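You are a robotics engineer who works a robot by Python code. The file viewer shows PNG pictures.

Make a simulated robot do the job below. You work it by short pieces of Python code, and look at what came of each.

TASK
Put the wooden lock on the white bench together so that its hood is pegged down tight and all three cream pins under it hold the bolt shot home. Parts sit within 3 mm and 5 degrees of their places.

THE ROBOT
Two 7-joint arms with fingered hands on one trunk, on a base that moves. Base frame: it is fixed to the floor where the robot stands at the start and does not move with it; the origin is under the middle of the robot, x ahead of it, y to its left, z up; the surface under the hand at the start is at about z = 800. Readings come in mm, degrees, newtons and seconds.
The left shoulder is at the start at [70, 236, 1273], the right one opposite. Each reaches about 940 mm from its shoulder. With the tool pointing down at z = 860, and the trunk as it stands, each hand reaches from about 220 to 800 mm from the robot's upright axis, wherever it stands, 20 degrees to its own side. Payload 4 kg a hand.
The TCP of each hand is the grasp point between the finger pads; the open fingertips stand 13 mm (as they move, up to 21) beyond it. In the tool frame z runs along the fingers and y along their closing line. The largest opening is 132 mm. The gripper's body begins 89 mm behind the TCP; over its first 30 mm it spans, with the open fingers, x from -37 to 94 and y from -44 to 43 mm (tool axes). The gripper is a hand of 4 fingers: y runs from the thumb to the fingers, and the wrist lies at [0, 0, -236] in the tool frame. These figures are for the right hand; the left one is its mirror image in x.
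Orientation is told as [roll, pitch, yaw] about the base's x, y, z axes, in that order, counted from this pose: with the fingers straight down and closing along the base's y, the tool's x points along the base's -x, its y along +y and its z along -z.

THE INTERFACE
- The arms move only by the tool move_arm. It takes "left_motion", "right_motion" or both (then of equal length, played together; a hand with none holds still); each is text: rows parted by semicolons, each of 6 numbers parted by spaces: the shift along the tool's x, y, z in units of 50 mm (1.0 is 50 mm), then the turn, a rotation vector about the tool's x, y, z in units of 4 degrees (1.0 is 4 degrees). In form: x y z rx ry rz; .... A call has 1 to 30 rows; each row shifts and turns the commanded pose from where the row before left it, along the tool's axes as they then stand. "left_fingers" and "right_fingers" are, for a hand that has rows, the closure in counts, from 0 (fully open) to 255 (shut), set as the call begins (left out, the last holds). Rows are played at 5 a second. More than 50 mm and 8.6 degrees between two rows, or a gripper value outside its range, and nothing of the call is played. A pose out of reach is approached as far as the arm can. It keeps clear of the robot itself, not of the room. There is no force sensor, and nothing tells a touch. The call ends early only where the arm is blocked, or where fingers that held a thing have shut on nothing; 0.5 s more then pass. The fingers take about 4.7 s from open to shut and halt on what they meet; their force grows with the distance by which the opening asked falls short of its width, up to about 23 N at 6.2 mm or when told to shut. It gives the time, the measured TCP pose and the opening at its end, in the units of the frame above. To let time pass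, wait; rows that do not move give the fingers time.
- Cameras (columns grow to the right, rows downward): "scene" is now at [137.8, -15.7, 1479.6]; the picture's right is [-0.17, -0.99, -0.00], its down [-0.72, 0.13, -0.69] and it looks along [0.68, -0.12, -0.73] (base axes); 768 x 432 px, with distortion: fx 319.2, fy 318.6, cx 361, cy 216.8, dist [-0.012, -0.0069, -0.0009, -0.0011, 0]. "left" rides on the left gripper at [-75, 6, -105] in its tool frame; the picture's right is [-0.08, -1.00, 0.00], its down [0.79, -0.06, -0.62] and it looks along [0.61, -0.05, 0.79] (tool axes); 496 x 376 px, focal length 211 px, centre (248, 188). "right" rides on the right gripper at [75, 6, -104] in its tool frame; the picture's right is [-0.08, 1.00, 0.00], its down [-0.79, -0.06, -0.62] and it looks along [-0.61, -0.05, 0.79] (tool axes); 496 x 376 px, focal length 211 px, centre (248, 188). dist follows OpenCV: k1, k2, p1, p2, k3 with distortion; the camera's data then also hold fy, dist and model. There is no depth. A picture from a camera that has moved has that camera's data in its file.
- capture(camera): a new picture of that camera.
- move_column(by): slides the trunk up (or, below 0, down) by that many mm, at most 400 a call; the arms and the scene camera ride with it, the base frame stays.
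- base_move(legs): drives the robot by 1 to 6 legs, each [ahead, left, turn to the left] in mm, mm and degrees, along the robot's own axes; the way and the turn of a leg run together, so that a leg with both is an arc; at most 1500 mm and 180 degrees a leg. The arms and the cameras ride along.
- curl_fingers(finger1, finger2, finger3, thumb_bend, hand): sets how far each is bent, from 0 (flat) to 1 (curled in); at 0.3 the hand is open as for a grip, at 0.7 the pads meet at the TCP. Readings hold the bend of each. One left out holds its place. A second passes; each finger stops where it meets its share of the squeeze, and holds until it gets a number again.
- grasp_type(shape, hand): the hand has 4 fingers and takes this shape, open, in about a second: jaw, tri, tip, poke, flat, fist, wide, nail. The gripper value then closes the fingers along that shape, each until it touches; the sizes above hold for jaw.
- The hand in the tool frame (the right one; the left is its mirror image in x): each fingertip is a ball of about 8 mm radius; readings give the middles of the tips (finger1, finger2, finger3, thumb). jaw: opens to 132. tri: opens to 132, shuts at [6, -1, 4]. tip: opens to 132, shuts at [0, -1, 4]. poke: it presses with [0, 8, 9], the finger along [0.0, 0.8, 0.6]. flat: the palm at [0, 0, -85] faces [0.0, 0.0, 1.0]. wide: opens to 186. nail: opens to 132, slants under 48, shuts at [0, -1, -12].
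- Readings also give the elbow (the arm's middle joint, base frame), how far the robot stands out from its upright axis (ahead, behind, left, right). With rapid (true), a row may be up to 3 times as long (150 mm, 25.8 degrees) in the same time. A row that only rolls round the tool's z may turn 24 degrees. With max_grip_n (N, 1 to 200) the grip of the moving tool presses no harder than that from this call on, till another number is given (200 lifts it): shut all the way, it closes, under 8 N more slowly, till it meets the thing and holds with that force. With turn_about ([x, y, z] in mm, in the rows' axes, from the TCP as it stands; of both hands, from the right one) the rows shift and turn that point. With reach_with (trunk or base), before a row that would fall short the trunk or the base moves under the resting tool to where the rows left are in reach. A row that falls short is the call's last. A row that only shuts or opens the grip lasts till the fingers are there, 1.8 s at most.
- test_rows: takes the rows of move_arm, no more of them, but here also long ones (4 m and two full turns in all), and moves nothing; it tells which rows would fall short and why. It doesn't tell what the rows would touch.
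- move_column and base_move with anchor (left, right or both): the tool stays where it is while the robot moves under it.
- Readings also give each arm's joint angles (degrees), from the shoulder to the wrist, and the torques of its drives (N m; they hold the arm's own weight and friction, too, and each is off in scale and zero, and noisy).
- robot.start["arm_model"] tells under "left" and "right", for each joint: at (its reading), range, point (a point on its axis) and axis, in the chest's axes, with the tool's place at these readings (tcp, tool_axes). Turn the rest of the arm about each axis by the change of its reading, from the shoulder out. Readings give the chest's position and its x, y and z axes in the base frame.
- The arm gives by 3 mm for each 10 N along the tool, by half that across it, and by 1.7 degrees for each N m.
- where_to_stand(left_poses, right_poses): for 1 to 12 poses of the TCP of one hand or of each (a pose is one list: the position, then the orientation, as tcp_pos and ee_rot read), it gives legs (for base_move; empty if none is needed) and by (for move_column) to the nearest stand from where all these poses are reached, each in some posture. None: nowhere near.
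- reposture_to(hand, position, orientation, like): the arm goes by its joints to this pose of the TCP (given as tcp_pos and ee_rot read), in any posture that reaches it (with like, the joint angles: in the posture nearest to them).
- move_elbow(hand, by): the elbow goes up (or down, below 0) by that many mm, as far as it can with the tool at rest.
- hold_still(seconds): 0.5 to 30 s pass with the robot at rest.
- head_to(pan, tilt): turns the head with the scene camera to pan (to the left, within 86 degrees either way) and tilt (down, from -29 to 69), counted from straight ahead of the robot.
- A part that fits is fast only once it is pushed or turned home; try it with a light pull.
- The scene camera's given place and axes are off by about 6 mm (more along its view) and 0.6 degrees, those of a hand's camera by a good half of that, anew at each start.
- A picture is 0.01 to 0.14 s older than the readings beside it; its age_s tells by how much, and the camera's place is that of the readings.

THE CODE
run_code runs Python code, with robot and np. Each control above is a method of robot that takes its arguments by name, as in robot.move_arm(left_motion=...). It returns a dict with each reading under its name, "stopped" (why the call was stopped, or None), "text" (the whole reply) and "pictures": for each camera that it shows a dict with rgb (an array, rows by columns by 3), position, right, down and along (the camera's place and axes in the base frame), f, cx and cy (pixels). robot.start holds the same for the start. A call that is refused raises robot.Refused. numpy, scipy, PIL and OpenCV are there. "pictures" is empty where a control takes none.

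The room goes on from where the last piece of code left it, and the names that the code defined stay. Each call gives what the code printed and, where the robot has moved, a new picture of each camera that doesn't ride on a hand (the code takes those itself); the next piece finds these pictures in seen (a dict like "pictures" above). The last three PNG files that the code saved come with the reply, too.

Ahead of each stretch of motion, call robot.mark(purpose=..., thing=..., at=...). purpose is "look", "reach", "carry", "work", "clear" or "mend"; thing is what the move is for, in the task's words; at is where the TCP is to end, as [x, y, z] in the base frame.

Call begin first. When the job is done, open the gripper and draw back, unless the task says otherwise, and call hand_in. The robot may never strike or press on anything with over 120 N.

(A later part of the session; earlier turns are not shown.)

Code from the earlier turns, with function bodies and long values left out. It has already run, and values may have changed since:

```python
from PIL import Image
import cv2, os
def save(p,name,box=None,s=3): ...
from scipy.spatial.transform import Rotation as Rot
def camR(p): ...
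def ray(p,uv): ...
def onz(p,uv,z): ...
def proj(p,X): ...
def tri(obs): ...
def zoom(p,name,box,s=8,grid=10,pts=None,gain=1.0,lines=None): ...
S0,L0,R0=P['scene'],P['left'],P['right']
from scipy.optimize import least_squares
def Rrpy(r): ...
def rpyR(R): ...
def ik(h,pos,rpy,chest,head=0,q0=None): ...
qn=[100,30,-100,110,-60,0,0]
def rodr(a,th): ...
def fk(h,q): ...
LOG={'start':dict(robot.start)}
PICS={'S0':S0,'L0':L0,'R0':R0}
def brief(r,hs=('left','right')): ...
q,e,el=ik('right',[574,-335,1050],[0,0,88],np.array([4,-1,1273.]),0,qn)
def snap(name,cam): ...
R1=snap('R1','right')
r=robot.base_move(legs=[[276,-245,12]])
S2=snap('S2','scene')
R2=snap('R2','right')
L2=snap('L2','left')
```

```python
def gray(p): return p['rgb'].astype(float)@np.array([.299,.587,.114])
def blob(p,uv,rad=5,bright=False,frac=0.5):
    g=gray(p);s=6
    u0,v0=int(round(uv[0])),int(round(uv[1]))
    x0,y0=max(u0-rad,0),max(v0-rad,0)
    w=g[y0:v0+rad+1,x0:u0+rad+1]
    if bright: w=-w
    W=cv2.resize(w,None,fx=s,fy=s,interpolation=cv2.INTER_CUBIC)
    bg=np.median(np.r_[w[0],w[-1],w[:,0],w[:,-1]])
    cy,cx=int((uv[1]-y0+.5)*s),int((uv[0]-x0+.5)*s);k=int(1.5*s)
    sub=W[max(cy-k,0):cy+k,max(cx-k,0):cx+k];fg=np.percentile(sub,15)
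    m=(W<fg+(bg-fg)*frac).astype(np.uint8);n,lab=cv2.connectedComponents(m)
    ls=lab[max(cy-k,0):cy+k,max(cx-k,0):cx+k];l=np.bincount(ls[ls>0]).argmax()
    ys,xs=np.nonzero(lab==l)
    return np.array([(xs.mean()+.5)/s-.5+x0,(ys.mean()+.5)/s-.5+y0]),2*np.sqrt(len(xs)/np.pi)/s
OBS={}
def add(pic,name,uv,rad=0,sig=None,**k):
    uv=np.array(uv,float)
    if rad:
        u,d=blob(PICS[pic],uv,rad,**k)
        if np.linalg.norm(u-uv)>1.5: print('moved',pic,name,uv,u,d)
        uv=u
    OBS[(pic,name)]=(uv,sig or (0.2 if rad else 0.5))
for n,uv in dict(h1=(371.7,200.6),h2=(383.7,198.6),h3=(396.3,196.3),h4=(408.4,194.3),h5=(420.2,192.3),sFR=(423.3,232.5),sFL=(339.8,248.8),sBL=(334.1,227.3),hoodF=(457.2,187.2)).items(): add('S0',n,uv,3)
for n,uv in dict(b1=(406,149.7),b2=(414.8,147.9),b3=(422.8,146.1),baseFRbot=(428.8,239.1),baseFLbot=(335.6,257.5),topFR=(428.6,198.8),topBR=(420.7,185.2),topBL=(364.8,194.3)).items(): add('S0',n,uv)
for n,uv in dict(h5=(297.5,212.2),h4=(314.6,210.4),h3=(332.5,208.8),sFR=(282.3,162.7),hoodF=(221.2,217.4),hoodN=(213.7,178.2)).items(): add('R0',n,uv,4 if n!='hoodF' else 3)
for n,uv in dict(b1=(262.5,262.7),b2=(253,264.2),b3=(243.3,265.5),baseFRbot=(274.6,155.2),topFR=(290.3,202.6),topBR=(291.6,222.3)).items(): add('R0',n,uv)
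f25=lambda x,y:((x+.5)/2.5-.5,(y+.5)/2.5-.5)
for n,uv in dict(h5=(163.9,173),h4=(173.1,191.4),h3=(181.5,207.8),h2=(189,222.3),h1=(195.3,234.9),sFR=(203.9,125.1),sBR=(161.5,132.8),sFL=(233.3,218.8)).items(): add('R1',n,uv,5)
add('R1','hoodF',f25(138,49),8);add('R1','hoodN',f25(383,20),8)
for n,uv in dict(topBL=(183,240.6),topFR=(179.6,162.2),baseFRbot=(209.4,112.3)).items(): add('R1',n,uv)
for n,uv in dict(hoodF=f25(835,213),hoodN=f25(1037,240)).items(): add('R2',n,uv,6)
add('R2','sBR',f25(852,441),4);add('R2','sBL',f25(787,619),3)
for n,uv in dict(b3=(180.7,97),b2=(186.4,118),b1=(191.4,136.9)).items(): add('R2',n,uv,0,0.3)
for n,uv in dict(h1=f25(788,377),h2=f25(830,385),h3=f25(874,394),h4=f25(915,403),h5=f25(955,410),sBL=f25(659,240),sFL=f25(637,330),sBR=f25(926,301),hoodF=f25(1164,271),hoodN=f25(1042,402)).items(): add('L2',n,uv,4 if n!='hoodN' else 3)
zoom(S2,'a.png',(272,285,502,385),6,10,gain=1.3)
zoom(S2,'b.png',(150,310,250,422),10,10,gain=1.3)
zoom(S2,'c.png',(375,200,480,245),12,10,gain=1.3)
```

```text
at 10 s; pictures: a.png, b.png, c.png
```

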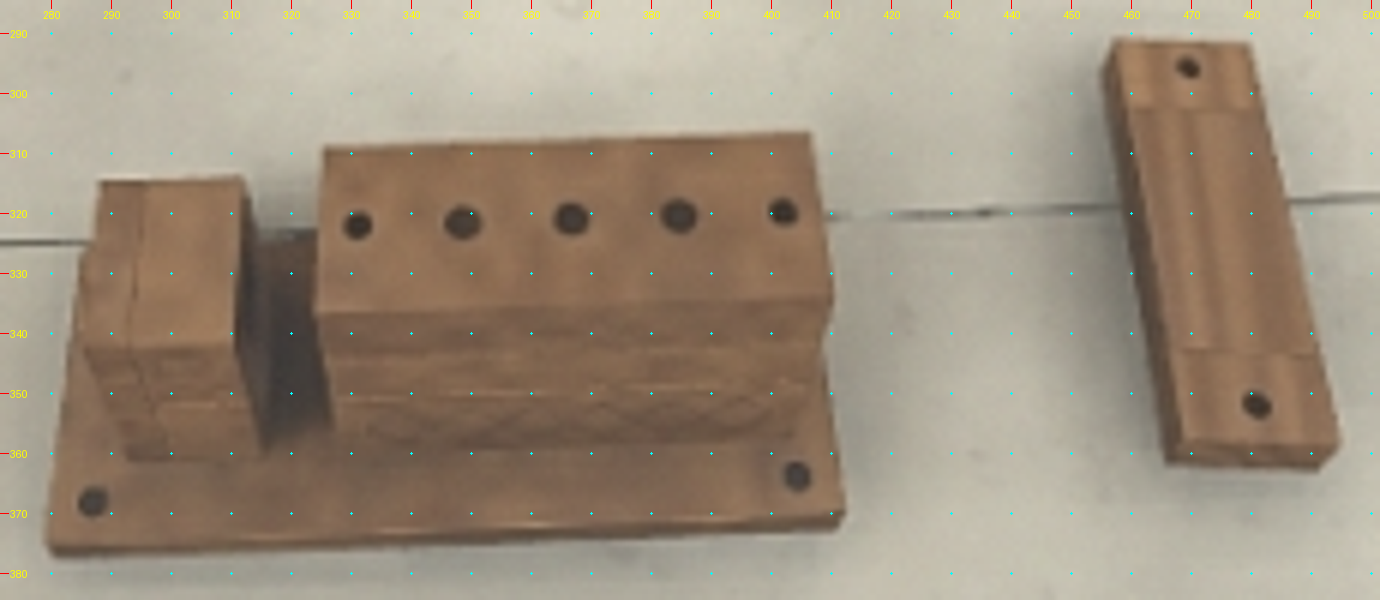

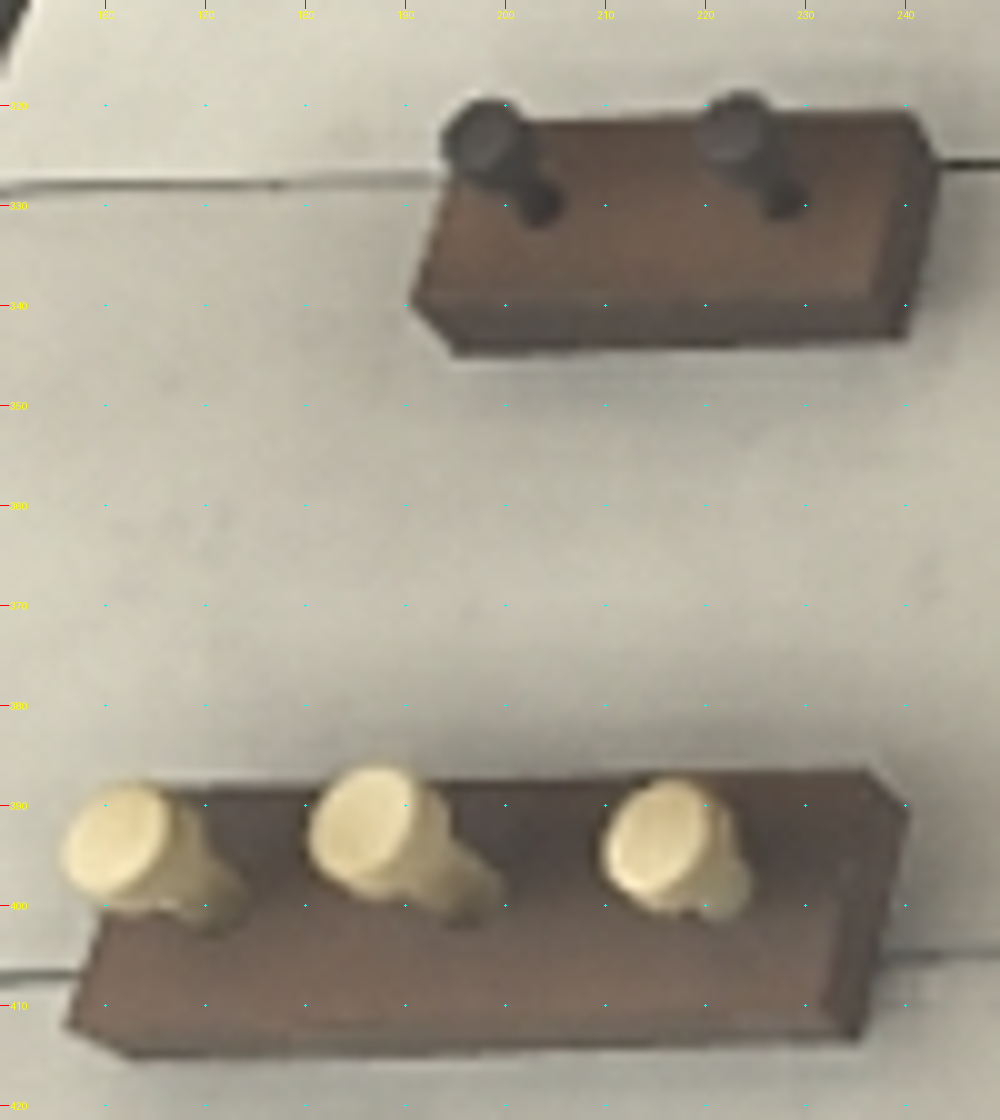

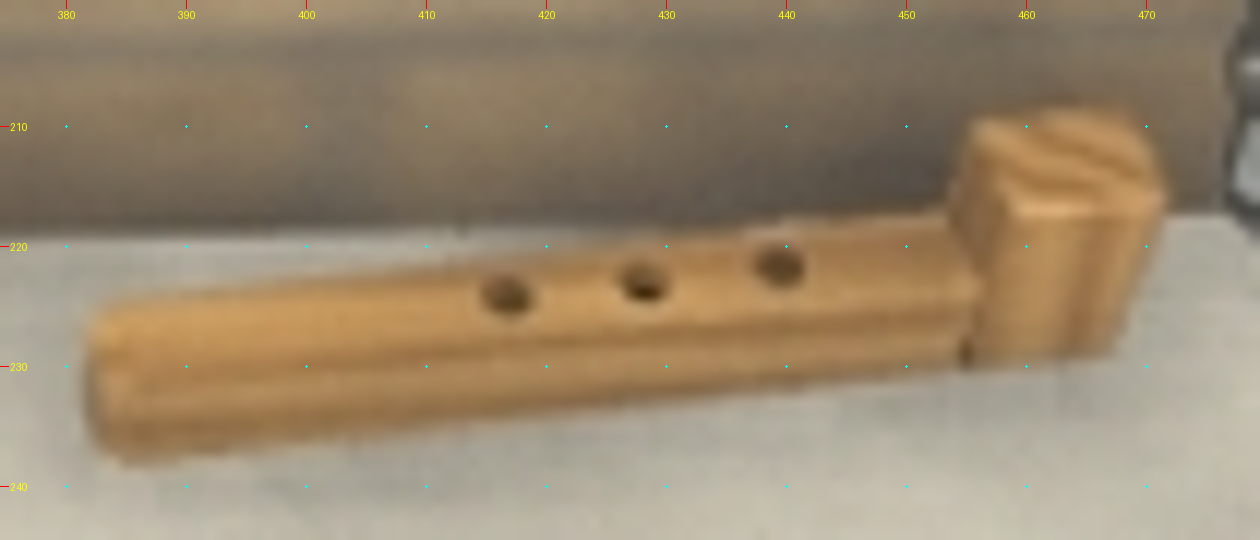

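```python
for n,uv in dict(h1=(331,322),h2=(348.6,321.4),h3=(366.6,320.8),h4=(384.7,320.3),h5=(402,319.8),sFR=(404.2,363.8),sFL=(287,368),hoodF=(469.4,295.7),hoodN=(481,351.9)).items(): add('S2',n,uv,4)
for n,uv in dict(b1=(416.7,224.2),b2=(428.1,223),b3=(439.3,221.7),topFR=(410.5,334.3),topBR=(406.5,306.3),topBL=(325.3,308.8),baseFLbot=(280.5,377.3),baseFRbot=(411,372.8),
   pin1=(161,393.8),pin2=(185.8,392.2),pin3=(215,393.5),peg1=(197.8,323.5),peg2=(222.8,322.7),rackFLtop=(155.6,412),rackBRtop=(236.2,386.2),rackBRbot=(240.6,390.6),rackFRbot=(235.6,413.5),prFLtop=(190.3,339.7),prFLbot=(194.8,345.3),prFRbot=(240.2,343.6)).items(): add('S2',n,uv)
for n,uv in dict(pin1=(150.8,146.9),pin2=(173.3,152.5),pin3=(197.3,153.1),peg1=(160.1,77.4),peg2=(190.8,84.4),rackBRtop=(212.4,139),rackBRbot=(212.4,133.8),prFLtop=(154.4,82.4)).items(): add('L2',n,uv)
for n,uv in dict(pin1=(255.6,269.6),pin2=(276,263.7),pin3=(296.6,263.7),peg1=(263.3,228.4),peg2=(283.3,224.9),rackFRbot=(310.2,283.5),rackBRtop=(306.8,264.2),prFLbot=(260.5,250.5),prFRbot=(296,244)).items(): add('S0',n,uv)
for n,uv in dict(pin3=(484.4,126.3),rackFRbot=(447.7,105.6),rackBRbot=(439.2,125.2),rackBRtop=(449.3,130.6),prFLbot=(477,157.5),prFLtop=(488,164)).items(): add('R0',n,uv)
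add('L0','rackFLtop',(216.8,19.2))
CAMOF={'S':'scene','L':'left','R':'right'}
PSIG={}
def corr(p,m,e=np.zeros(6)):
    q=dict(p);R=camR(p);U,_,Vt=np.linalg.svd(R);R=U@Vt
    Rn=Rot.from_rotvec(np.radians(m[:3]+e[:3])).as_matrix()@R
    q['position']=p['position']+R.T@(m[3:]+e[3:]);q['right'],q['down'],q['along']=Rn
    return q
def fproj(p,X):
    Xc=(np.atleast_2d(X)-p['position'])@camR(p).T;x=Xc[:,0]/Xc[:,2];y=Xc[:,1]/Xc[:,2]
    if 'dist' in p:
        k1,k2,p1,p2,k3=p['dist'];r2=x*x+y*y;c=1+k1*r2+k2*r2*r2
        x,y=x*c+2*p1*x*y+p2*(r2+2*x*x),y*c+p1*(r2+2*y*y)+2*p2*x*y
    return np.c_[p['f']*x+p['cx'],p.get('fy',p['f'])*y+p['cy']]
PT={};MT={};C={}
def bundle(extra=None,verbose=True):
    pics=sorted({k[0] for k in OBS});cnt={}
    for a,n in OBS: cnt[n]=cnt.get(n,0)+1
    names=sorted(n for n in cnt if cnt[n]>1)
    X0=np.array([tri([(PICS[a],OBS[a,n][0]) for a in pics if (a,n) in OBS])[0] for n in names])
    idx={a:[i for i,n in enumerate(names) if (a,n) in OBS] for a in pics}
    UV={a:np.array([OBS[a,names[i]][0] for i in idx[a]]) for a in pics};SG={a:np.array([OBS[a,names[i]][1] for i in idx[a]]) for a in pics}
    ms=np.array([[.6]*3+[6,6,9],[.35]*3+[3.5]*3,[.35]*3+[3.5]*3])
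    es=np.array([PSIG.get(a,[.12]*3+[1.]*3) for a in pics])
    def un(x): return x[:18].reshape(3,6),x[18:18+6*len(pics)].reshape(-1,6),x[18+6*len(pics):].reshape(-1,3)
    def f(x):
        m,e,X=un(x);out=[(m/ms).ravel(),(e/es).ravel()]
        for j,a in enumerate(pics):
            if not idx[a]: continue
            q=corr(PICS[a],m['SLR'.index(a[0])],e[j]);out.append(((fproj(q,X[idx[a]])-UV[a])/SG[a][:,None]).ravel())
        if extra: out.append(extra(dict(zip(names,X)),m))
        return np.concatenate(out)
    s=least_squares(f,np.r_[np.zeros(18+6*len(pics)),X0.ravel()],loss='soft_l1',f_scale=2,x_scale='jac')
    m,e,X=un(s.x);sd=np.sqrt(np.diag(np.linalg.inv(s.jac.T@s.jac)));sm,se,sX=un(sd)
    for i,c in enumerate('SLR'): MT[c]=m[i];print(c,m[i],'+-',sm[i])
    for j,a in enumerate(pics):
        C[a]=corr(PICS[a],MT[a[0]],e[j])
        if not idx[a]: continue
        res=fproj(C[a],X[idx[a]])-UV[a]
        print(a,e[j],'rms',round(float(np.sqrt((res**2).mean())),2),[(names[i],r_.round(1).tolist()) for i,r_ in zip(idx[a],res) if np.linalg.norm(r_)>0.9])
    for n,x,s_ in zip(names,X,sX):
        PT[n]=x
        if verbose: print(n,x,s_)
def ex(D,m):
    h=np.array([D['h%d'%i] for i in range(1,6)]);s=np.array([D[k] for k in('sFR','sFL','sBR','sBL')]);t=np.array([D[k][2] for k in D if k.endswith('bot')])
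    return np.r_[(h[:,2]-h[:,2].mean())/.1,(s[:,2]-s[:,2].mean())/.1,(t-t.mean())/.3,(D['hoodF'][2]-D['hoodN'][2])/.1,(D['b1'][2]-D['b2'][2])/.1,(D['b3'][2]-D['b2'][2])/.1]
import time;t0=time.time();bundle(ex);print(time.time()-t0)
```

```text
S [ 0.4  -0.54  0.06 -3.19  7.93  3.13] +- [0.14 0.16 0.16 1.97 2.4  2.52]
L [-0.06 -0.06 -0.27  0.61 -2.61 -1.72] +- [0.2  0.18 0.17 1.67 2.23 2.28]
R [-0.04 -0.03  0.3   0.42  0.38 -2.53] +- [0.11 0.14 0.15 1.25 1.9  2.22]
L0 [-0.04 -0.01 -0.02  0.18 -0.31 -0.22] rms 0.1 []
L2 [ 0.03  0.   -0.01 -0.13  0.1   0.08] rms 0.21 [('rackBRtop', [-1.1, 0.1])]
R0 [-0.01 -0.01  0.04 -0.03 -0.22  0.27] rms 0.13 []
R1 [-0.08 -0.01 -0.05  0.19 -0.5  -0.05] rms 0.05 []
R2 [ 0.09  0.02  0.04 -0.13  0.79 -0.42] rms 0.05 []
S0 [ 0.03 -0.01  0.   -0.15 -0.07 -0.48] rms 0.16 []
S2 [-0.01 -0.01  0.    0.07  0.26  0.52] rms 0.14 []
b1 [1016.6  -337.22  822.19] [1.64 1.61 3.04]
b2 [1022.44 -369.04  822.19] [1.67 1.62 3.04]
b3 [1028.43 -400.44  822.19] [1.7  1.64 3.04]
baseFLbot [625.78 -38.4  793.02] [1.42 1.38 3.05]
baseFRbot [ 643.07 -297.35  793.03] [1.19 1.17 3.05]
h1 [ 681.78 -141.8   928.66] [1.01 1.01 2.73]
h2 [ 683.79 -172.63  928.64] [0.99 0.99 2.73]
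h3 [ 686.13 -204.88  928.64] [0.98 0.97 2.73]
h4 [ 688.11 -236.76  928.63] [0.98 0.97 2.73]
h5 [ 690.38 -267.96  928.63] [0.99 0.99 2.73]
hoodF [ 804.52 -439.38  819.5 ] [1.29 1.35 2.9 ]
hoodN [ 677.99 -437.3   819.51] [1.19 1.28 2.9 ]
peg1 [702.97 133.83 854.92] [1.53 1.58 3.16]
peg2 [706.36  83.54 855.21] [1.45 1.46 3.15]
pin1 [571.24 145.11 864.36] [1.54 1.61 3.1 ]
pin2 [574.41  99.66 870.91] [1.47 1.51 3.12]
pin3 [577.49  55.23 856.7 ] [1.33 1.41 3.  ]
prFLbot [682.1  154.42 793.02] [1.71 1.79 3.05]
prFLtop [682.19 153.86 821.3 ] [1.55 1.73 3.21]
prFRbot [689.04  60.43 793.  ] [1.66 1.58 3.06]
rackBRbot [599.02  34.48 792.99] [1.36 1.43 3.05]
rackBRtop [599.13  34.1  820.31] [1.33 1.41 3.09]
rackFLtop [550.3  164.47 823.39] [1.53 2.87 5.96]
rackFRbot [559.96  32.   793.01] [1.37 1.44 3.05]
sBL [713.45 -46.98 811.94] [1.16 1.15 2.91]
sBR [ 729.21 -277.08  811.93] [1.06 1.08 2.91]
sFL [637.51 -52.25 811.94] [1.12 1.12 2.91]
sFR [ 653.25 -282.42  811.93] [1.03 1.04 2.91]
topBL [ 707.29 -128.77  928.27] [1.33 1.25 2.98]
topBR [ 717.4  -277.63  927.85] [1.88 1.17 3.33]
topFR [ 665.1  -281.76  927.88] [1.2  1.1  2.95]
1.3766863346099854
at 10 s; pictures: none, as the robot has not moved
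```

```python
def frame(o,ax):
    ax=np.array(ax,float);ax[2]=0;ax/=np.linalg.norm(ax);z=np.array([0,0,1.]);return np.array(o,float),np.array([np.cross(ax,z),ax,z]).T
# local x ~ base x, local y along the length toward the left
LK=frame(PT['h3'],PT['h1']-PT['h5']);BF=frame(PT['b2'],PT['b1']-PT['b3'])
def W(F,x): return np.array(x,float)@F[1].T+F[0]
def Lc(F,X): return (np.array(X,float)-F[0])@F[1]
def onpl(p,uv,F,k,val):
    o,v=ray(p,uv);o=Lc(F,o);v=v@F[1];return o+v*(val-o[k])/v[k]
for n in ['topBL','topBR','topFR','baseFRbot','baseFLbot']:print(n,Lc(LK,PT[n]))
for uv in [(166.3,144),(181.7,141.3),(176.7,150.8),(160,153.5)]: print('chan',onpl(C['R1'],uv,LK,1,-75))
for uv in [(312,314),(294.8,314.5),(288,314.8),(310.3,341.5),(285.2,342.2)]: print('keeper',onpl(C['S2'],uv,LK,2,-20))
print('bolt yaw',np.degrees(np.arctan2(-BF[1][0,1],BF[1][1,1])))
for uv in [(165,68),(180.3,122),(195,171),(197.5,181),(208,180.5),(180.5,65),(206.5,171)]: print('top',onpl(C['R2'],uv,BF,2,0))
for uv in [(185.5,61),(210.5,170),(179.5,28),(186.5,59)]: print('bot',onpl(C['R2'],uv,BF,2,-29))
for a,b in [((144.3,30),(467.5,208.3)),((154.5,67.5),(455.5,209.3)),((176.5,66.3),(459,217.3)),((169,27.3),(471.8,216.3))]:
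    X,e=tri([(C['R2'],a),(C['S2'],b)]);print('post',Lc(BF,X),e)
for a,b in [((454,128),(204,282)),((361,140),(311,277))]: print('wall',*tri([(C['S0'],a),(C['R0'],b)]))
print('back edge',onz(C['R2'],(169,150),793),onz(C['S2'],(400,219.3),793))
zoom(R2,'a.png',(168,86,205,146),20,5,gain=1.5)
zoom(S2,'b.png',(408,214,448,232),30,5,gain=1.3)
```

```text
topBL [26.28 74.49 -0.37]
topBR [ 26.24 -74.71  -0.79]
topFR [-26.21 -75.28  -0.76]
baseFRbot [ -49.26  -89.32 -135.61]
baseFLbot [ -48.89  170.2  -135.62]
chan [ 12.75 -75.   -65.54]
chan [-11.9 -75.  -65.9]
chan [-12.42 -75.   -35.67]
chan [ 12.57 -75.   -35.83]
keeper [ 26.7  101.08 -20.  ]
keeper [ 26.76 133.15 -20.  ]
keeper [ 26.57 145.78 -20.  ]
keeper [-25.3  100.64 -20.  ]
keeper [-25.09 144.71 -20.  ]
bolt yaw 10.599150216643979
top [ 11.08 -71.31   0.  ]
top [11.41  5.49  0.  ]
top [ 10.27 100.49   0.  ]
top [ 10.97 123.96   0.  ]
top [ -9.77 124.51   0.  ]
top [-11.37 -73.08   0.  ]
top [-11.39 102.33   0.  ]
bot [-11.88 -74.19 -29.  ]
bot [-11.72 119.21 -29.  ]
bot [ -14.05 -113.14  -29.  ]
bot [-14.02 -76.57 -29.  ]
post [  14.8  -113.71   24.75] [1.27, 1.27]
post [ 13.8  -76.53  28.79] [0.16, 0.16]
post [-14.43 -75.73  27.45] [0.75, 0.75]
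post [ -15.02 -113.93   24.38] [0.93, 0.93]
wall [1111.06 -546.96  829.56] [0.91, 0.91]
wall [1063.79 -184.78  849.21] [0.79, 0.79]
back edge [1067.71 -291.85  793.  ] [1060.75 -296.67  793.  ]
at 10 s; pictures: a.png, b.png
```

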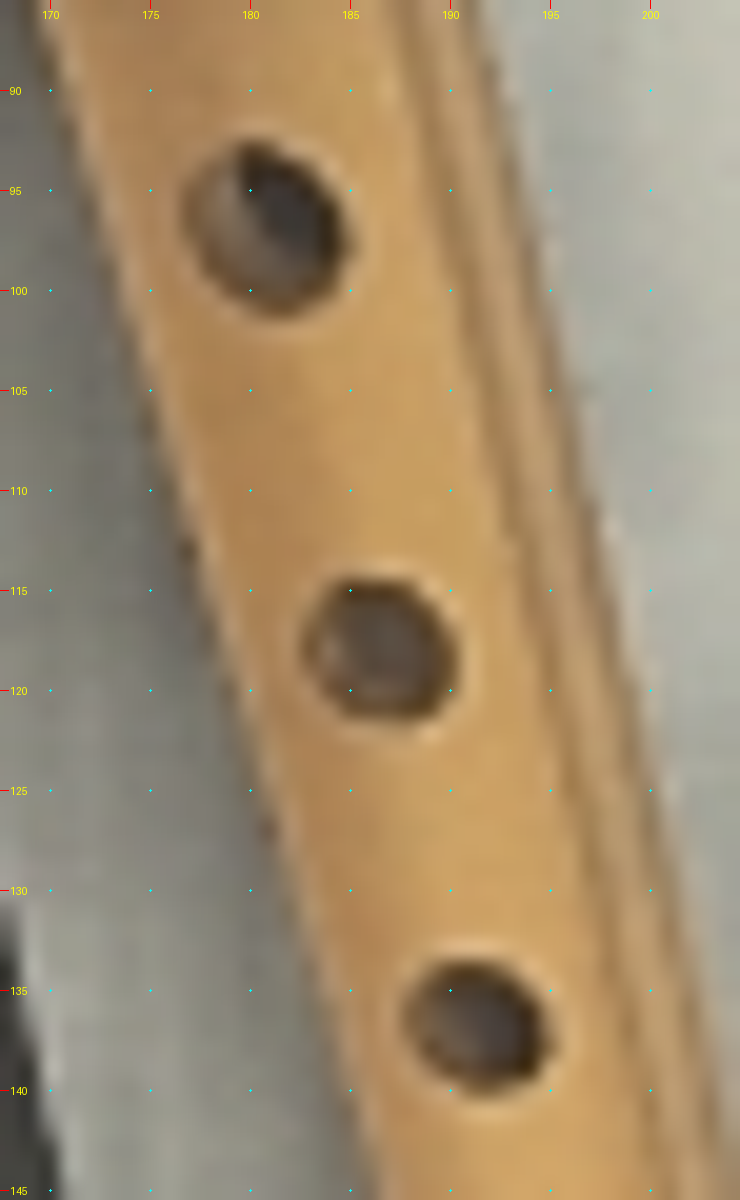

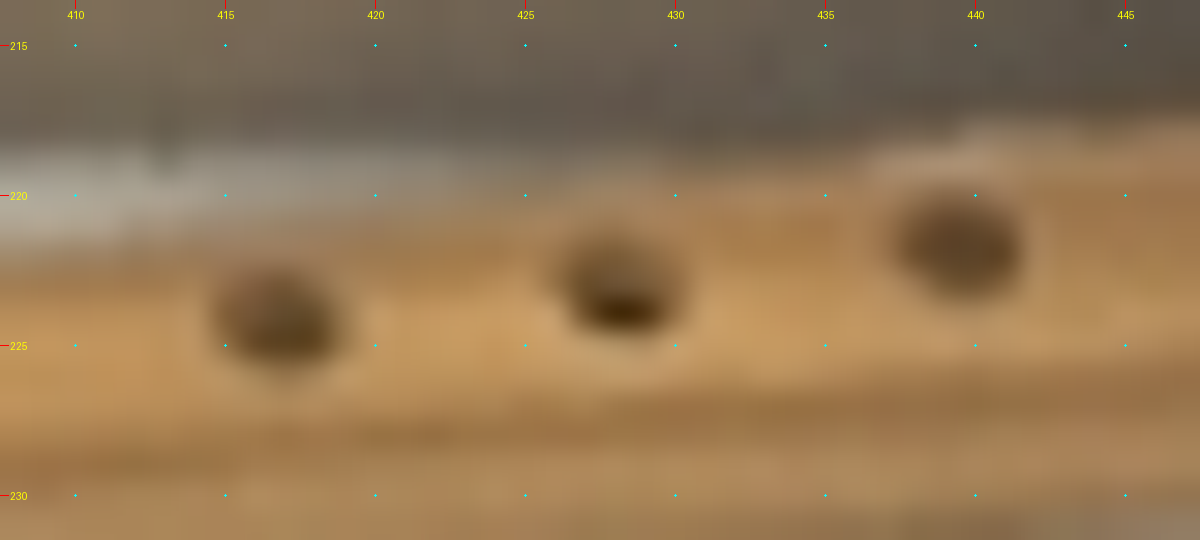

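```python
from scipy.ndimage import map_coordinates, gaussian_filter
def samp(p,X,col=False):
    uv=fproj(p,X.reshape(-1,3))
    if col: return np.stack([map_coordinates(p['rgb'][...,c].astype(float),[uv[:,1],uv[:,0]],order=3,mode='nearest').reshape(X.shape[:-1]) for c in range(3)],-1)
    return map_coordinates(gray(p),[uv[:,1],uv[:,0]],order=1,mode='nearest').reshape(X.shape[:-1])
yy,zz=np.meshgrid(np.arange(-200,200,2.),np.arange(-50,300,2.))
sc=[]
for d in range(360,460,4):
    X=W(LK,np.stack([np.full_like(yy,d),yy,zz],-1))
    a,b=samp(C['S0'],X),samp(C['S2'],X);a=gaussian_filter(a,1.5)-gaussian_filter(a,12);b=gaussian_filter(b,1.5)-gaussian_filter(b,12)
    sc.append((d,round(np.corrcoef(a.ravel(),b.ravel())[0,1],2)))
print([(d,float(s)) for d,s in sc])
for y in(-30,-40,-95):print('bolt in lock frame',Lc(LK,W(BF,[0,y,0])))
print('edge',Lc(LK,[1064,-294,793]))
# rings round the left tool axis
r=LOG['S2'];Ls=[]
for h in('left','right'):
    Rt=Rrpy(r[h+'_ee_rot']);t=np.array(r[h+'_tcp_pos'])
    for z in(-110,-180,-236,-280):
        Ls.append(fproj(C['S2'],np.array([[0,-50,z],[0,50,z]])@Rt.T+t))
    if h=='left': pts=fproj(C['S2'],np.array(r[h+'_fingertips'])@Rt.T+t)
zoom(S2,'a.png',(80,0,320,260),5,20,lines=Ls,pts=pts,gain=1.4)
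Rt=Rrpy(r['right_ee_rot']);t=np.array(r['right_tcp_pos'])
zoom(S2,'b.png',(440,0,580,230),5,20,lines=Ls,pts=fproj(C['S2'],np.array(r['right_fingertips'])@Rt.T+t),gain=1.4)
zoom(R2,'c.png',(80,90,450,376),3.5,20,pts=fproj(C['R2'],np.array(r['right_fingertips'])@Rt.T+t),gain=1.6)
```

```text
[(360, 0.77), (364, 0.83), (368, 0.88), (372, 0.93), (376, 0.96), (380, 0.98), (384, 0.98), (388, 0.97), (392, 0.94), (396, 0.92), (400, 0.88), (404, 0.84), (408, 0.79), (412, 0.73), (416, 0.68), (420, 0.62), (424, 0.55), (428, 0.48), (432, 0.42), (436, 0.38), (440, 0.36), (444, 0.34), (448, 0.3), (452, 0.25), (456, 0.2)]
bolt in lock frame [ 327.85 -216.46 -106.45]
bolt in lock frame [ 329.02 -226.39 -106.45]
bolt in lock frame [ 335.43 -281.01 -106.45]
edge [ 370.93 -114.63 -135.64]
at 10 s; pictures: a.png, b.png, c.png
```

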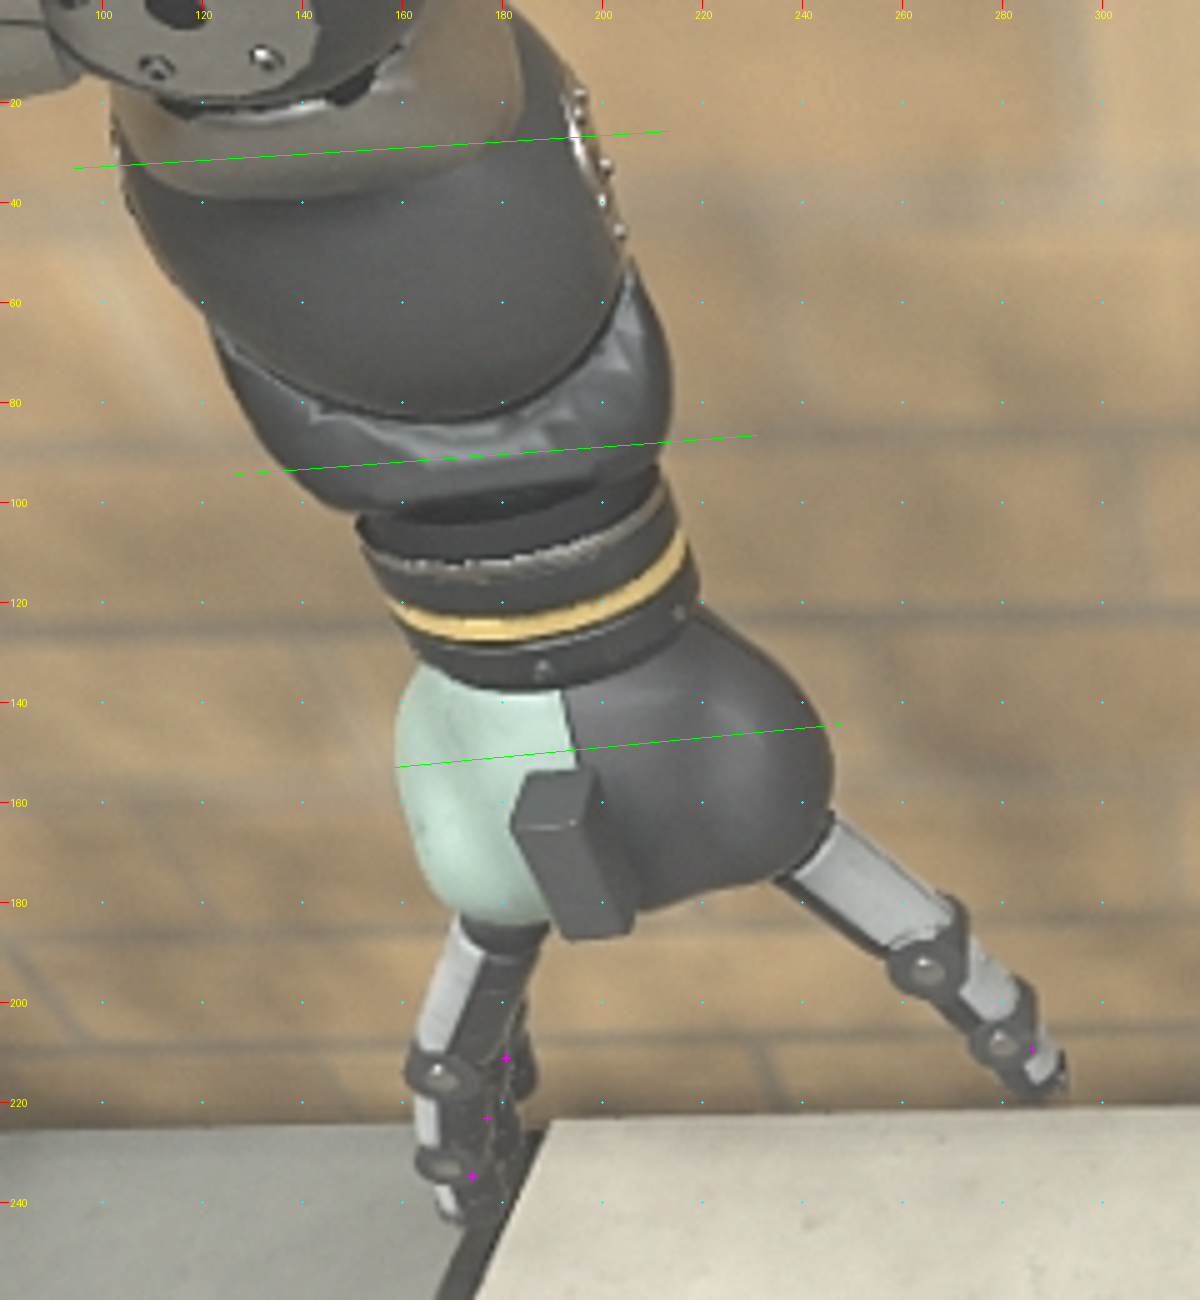

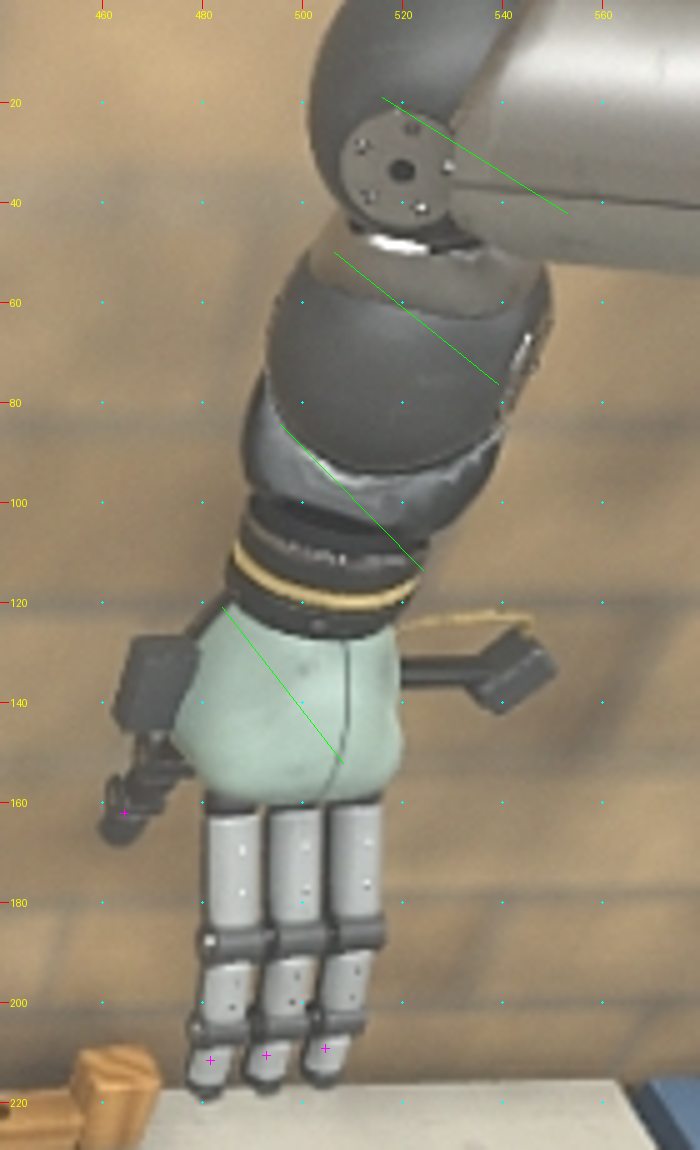

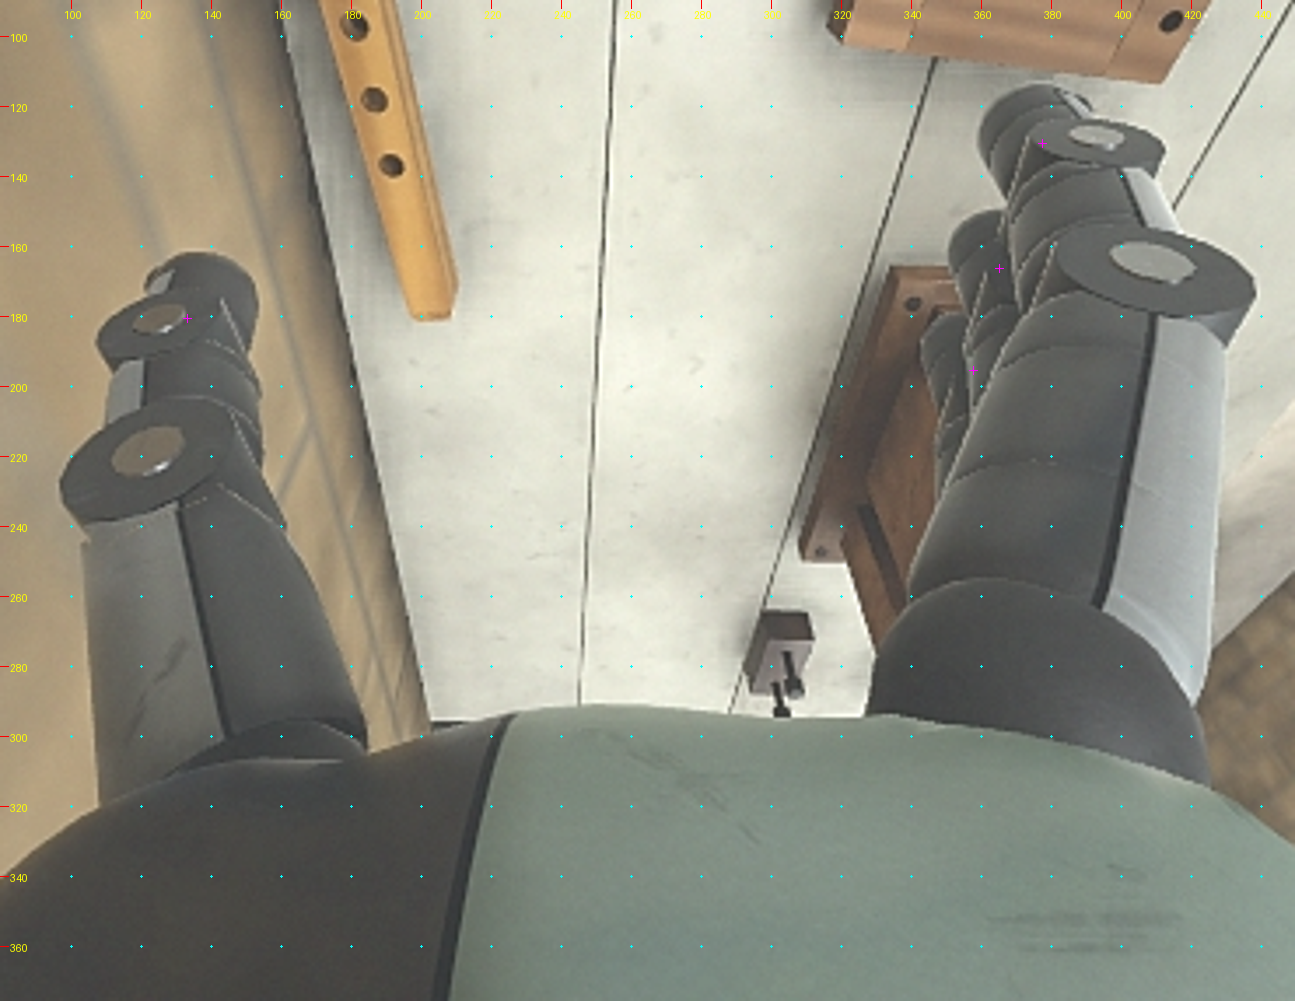

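```python
from scipy.spatial.transform import Slerp
CMD={'right':[np.array([930.3,-423.3,1049.]),Rrpy([0.1,0,100])],'left':[np.array([739.5,-7.6,1142.7]),Rrpy([0.1,0.1,12])]}
def plan(h,wps,vmax=45,acc=15,blend=40,vend=6,nmin=1,rmax=8.0):
    P_=[CMD[h][0]]+[np.array(w[0],float) for w in wps];Rs=[CMD[h][1]]
    for w in wps: Rs.append(w[1] if w[1] is not None else Rs[-1])
    n=len(P_)-1;sl=Slerp(np.arange(n+1),Rot.from_matrix(Rs))
    t=np.linspace(0,n,400*n+1);X=np.stack([np.interp(t,np.arange(n+1),np.array(P_)[:,k]) for k in range(3)],1)
    Ln=[max(np.linalg.norm(P_[i+1]-P_[i]),1e-6) for i in range(n)]
    bl=blend if np.ndim(blend) else [blend]*n
    for i in range(1,n):
        a=min(bl[i-1]/Ln[i-1],.5);b=min(bl[i-1]/Ln[i],.5)
        if a<=0: continue
        m=(t>=i-a)&(t<=i+b);u=np.interp(t[m],[i-a,i,i+b],[0,.5,1])[:,None]
        A=P_[i]+(P_[i-1]-P_[i])*a;B=P_[i]+(P_[i+1]-P_[i])*b
        X[m]=(1-u)**2*A+2*u*(1-u)*P_[i]+u**2*B
    RR=sl(t);da=np.degrees((RR[:-1].inv()*RR[1:]).magnitude())
    ds=np.maximum(np.linalg.norm(np.diff(X,axis=0),axis=1),da/rmax*vmax)+1e-9;s=np.r_[0,np.cumsum(ds)];Ltot=s[-1]
    N=nmin
    while True:
        k=np.arange(N);v=np.minimum(np.minimum(vmax,acc*(k+1)),vend+acc*(N-1-k))
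        if v.sum()>=Ltot:break
        N+=1
    ss=np.cumsum(v)/v.sum()*Ltot;tt=np.clip(np.interp(ss,s,t),0,n)
    return [(np.array([np.interp(x,t,X[:,k]) for k in range(3)]),sl(x).as_matrix()) for x in tt]
def rows(h,poses):
    p,R=CMD[h];out=[]
    for q,Q in poses:
        out.append(' '.join('%.5f'%v for v in np.r_[R.T@(q-p)/50,np.degrees(Rot.from_matrix(R.T@Q).as_rotvec())/4]));p,R=q,Q
    return '; '.join(out)
HIST=[]
def rep(r,h):
    d=np.array(r[h+'_tcp_pos'])-CMD[h][0];a=np.degrees(Rot.from_matrix(Rrpy(r[h+'_ee_rot'])@CMD[h][1].T).as_rotvec())
    print('t',r['time_s'],'stopped',r['stopped'],h,r[h+'_tcp_pos'],r[h+'_ee_rot'],'err',d,a,'gap',r[h+'_finger_gap'],r[h+'_shape'],r[h+'_bend'])
    print('   tips',r[h+'_fingertips'],'\n   q',r[h+'_joint angles'],'tau',r[h+'_joint torques'],'chest',r['chest position'])
def play(left=None,right=None,lf=None,rf=None,**kw):
    global RD
    D={h:list(p) for h,p in(('left',left),('right',right)) if p};N=max(len(p) for p in D.values())
    for h in D:
        D[h]+= [D[h][-1]]*(N-len(D[h]));kw[h+'_motion']=rows(h,D[h])
    if lf is not None: kw['left_fingers']=int(lf)
    if rf is not None: kw['right_fingers']=int(rf)
    r=robot.move_arm(**kw);RD=r
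    for h in D: CMD[h]=[D[h][-1][0].copy(),D[h][-1][1].copy()];rep(r,h)
    HIST.append(({h:list(CMD[h]) for h in CMD},{k:v for k,v in r.items() if k!='pictures'}))
    if r['stopped']: print(r['text'])
    return r
def test(h,poses): print(robot.test_rows(**{h+'_motion':rows(h,poses)})['text'])
def snap(name):
    cam=CAMOF[name[0]];p=robot.capture(camera=cam)['pictures'][cam];p['rd']={k:v for k,v in RD.items() if k not in('pictures','text')};p['cmd']={h:list(CMD[h]) for h in CMD};PICS[name]=p;C[name]=corr(p,MT[name[0]]);return p
Rb=Rot.from_rotvec(BF[1][:,1]*np.radians(-6)).as_matrix()@Rrpy([0,0,100.6])
print(Rb[:,2])
pg=W(BF,[0,-38,-4]);ph=W(BF,[-22,-5,100])
ps=plan('right',[(ph,Rb)],vmax=18,acc=6,nmin=12)
test('right',ps+[(pg,Rb)])
robot.mark(purpose='reach',thing='bolt',at=pg.round(1).tolist())
r=play(right=ps,rf=160)
print(r['text'][-300:],r['pictures'].keys())
R3=snap('R3');S3=snap('S3')
zoom(R3,'a.png',(0,0,496,376),2.6,20,gain=1.4)
```

```text
[ 0.1   0.02 -0.99]
every row is in reach
right fingertips at the last pose, as now bent (base frame): [[961.0, -441.0, 806.0], [957.0, -419.0, 806.0], [952.0, -396.0, 806.0], [1102.0, -391.0, 822.0]]
t 12.5 stopped None right [1000.4, -375.6, 923.0] [-5.7, 0.1, 100.5] err [-1.33  2.4   0.81] [-0.15  0.28 -0.1 ] gap 48.5 jaw [0.55, 0.55, 0.55, 0.55]
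   tips [[22.4, 32.3, 5.6], [0.3, 32.1, 4.9], [-23.0, 31.6, 4.7], [0.3, -32.5, 3.4]] 
   q [104.3, 34.1, -124.9, 74.8, -62.5, 14.1, -46.4] tau [22.07, -2.41, 6.82, -1.7, 0.09, -0.3, 0.13] chest [302.9, -214.1, 1271.2]
[230.0, -130.0]
trunk travel left (down, up): [-751.0, 189.0]
robot x, y, heading: [298.4, -216.1, 12.0]
stands out: [720.0, 288.0, 432.0, 494.0]
chest position: [302.9, -214.1, 1271.2]
chest axes: [[0.9781, 0.208, -0.004], [-0.208, 0.9781, 0.0006], [0.004, 0.0002, 1.0]]
head pan, tilt: [-9.9, 46.4] dict_keys([])
at 12 s; pictures: scene, a.png
```

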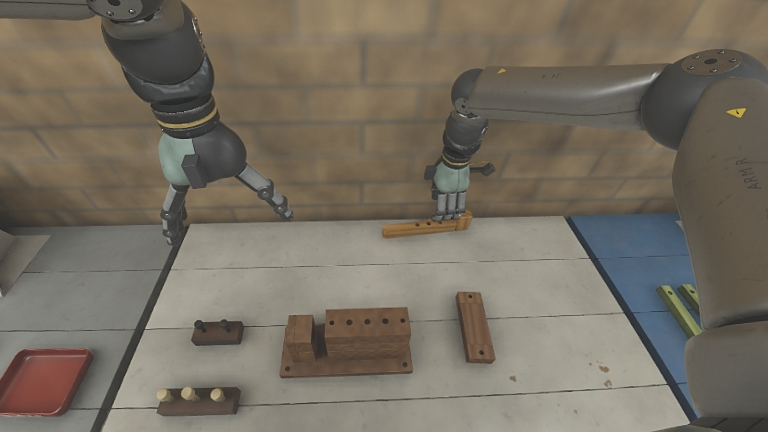

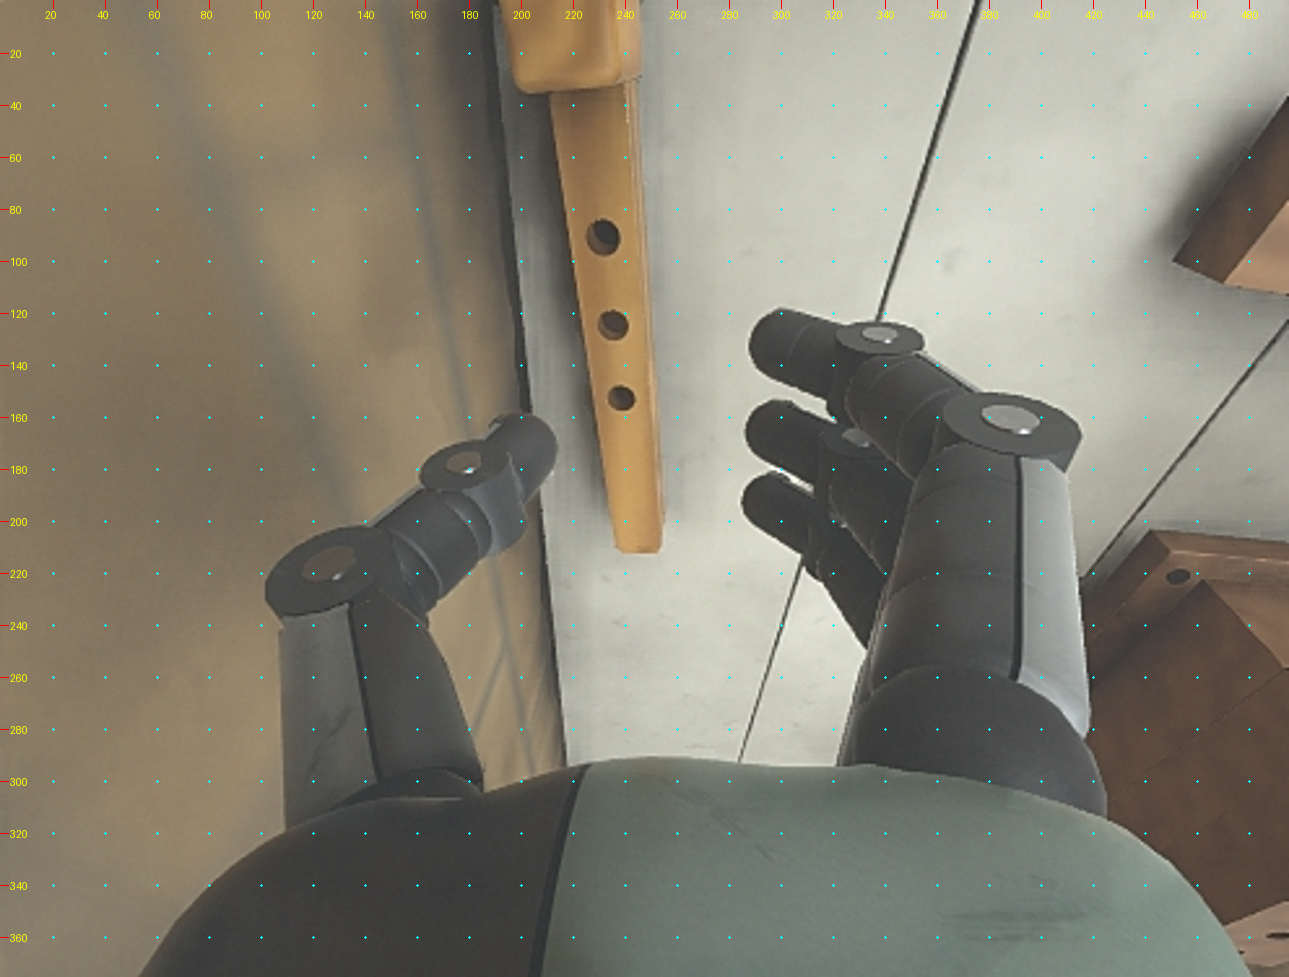

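```python
for n,uv in dict(b3=(231.5,90.7),b2=(235.2,124.4),b1=(238.3,152.6)).items(): add('R3',n,uv,0,0.3);print(n,Lc(BF,onz(C['R3'],uv,BF[0][2])))
add('R3','sBR',(452.5,221.2),7)
th=np.linspace(0,2*np.pi,41)
def circ(c,r,R=np.eye(3)): return np.array(c)+np.c_[r*np.cos(th),r*np.sin(th),0*th]@R.T
# rectified top of the bolt
xx,yy=np.meshgrid(np.arange(-14,14,.08),np.arange(44,-44,-.08))
ims=[]
for k in('R2','R3'):
    ims.append(samp(C[k],W(BF,np.stack([xx,yy,0*xx],-1)),True));print(k,Lc(BF,C[k]['position']))
Image.fromarray(np.clip(np.hstack(ims)*1.8,0,255).astype(np.uint8)).save('a.png')
Rt=Rrpy(RD['right_ee_rot']);t=np.array(RD['right_tcp_pos'])
print('cam in tool',(R3['position']-t)@Rt,(R3['position']-CMD['right'][0])@Rt,(C['R3']['position']-t)@Rt)
zoom(R3,'b.png',(155,105,365,225),6.5,10,pts=fproj(C['R3'],np.array(RD['right_fingertips'])@Rt.T+t),gain=1.6)
```

```text
b3 [ -1.32 -31.38   0.  ]
b2 [-1.12  0.82  0.  ]
b1 [-0.92 33.24  0.  ]
R2 [-107.14 -111.48  333.35]
R3 [-41.77 -79.48 206.47]
cam in tool [  76.07    7.68 -104.65] [  73.47    8.46 -105.55] [  77.3     8.19 -106.87]
at 12 s; pictures: a.png, b.png
```

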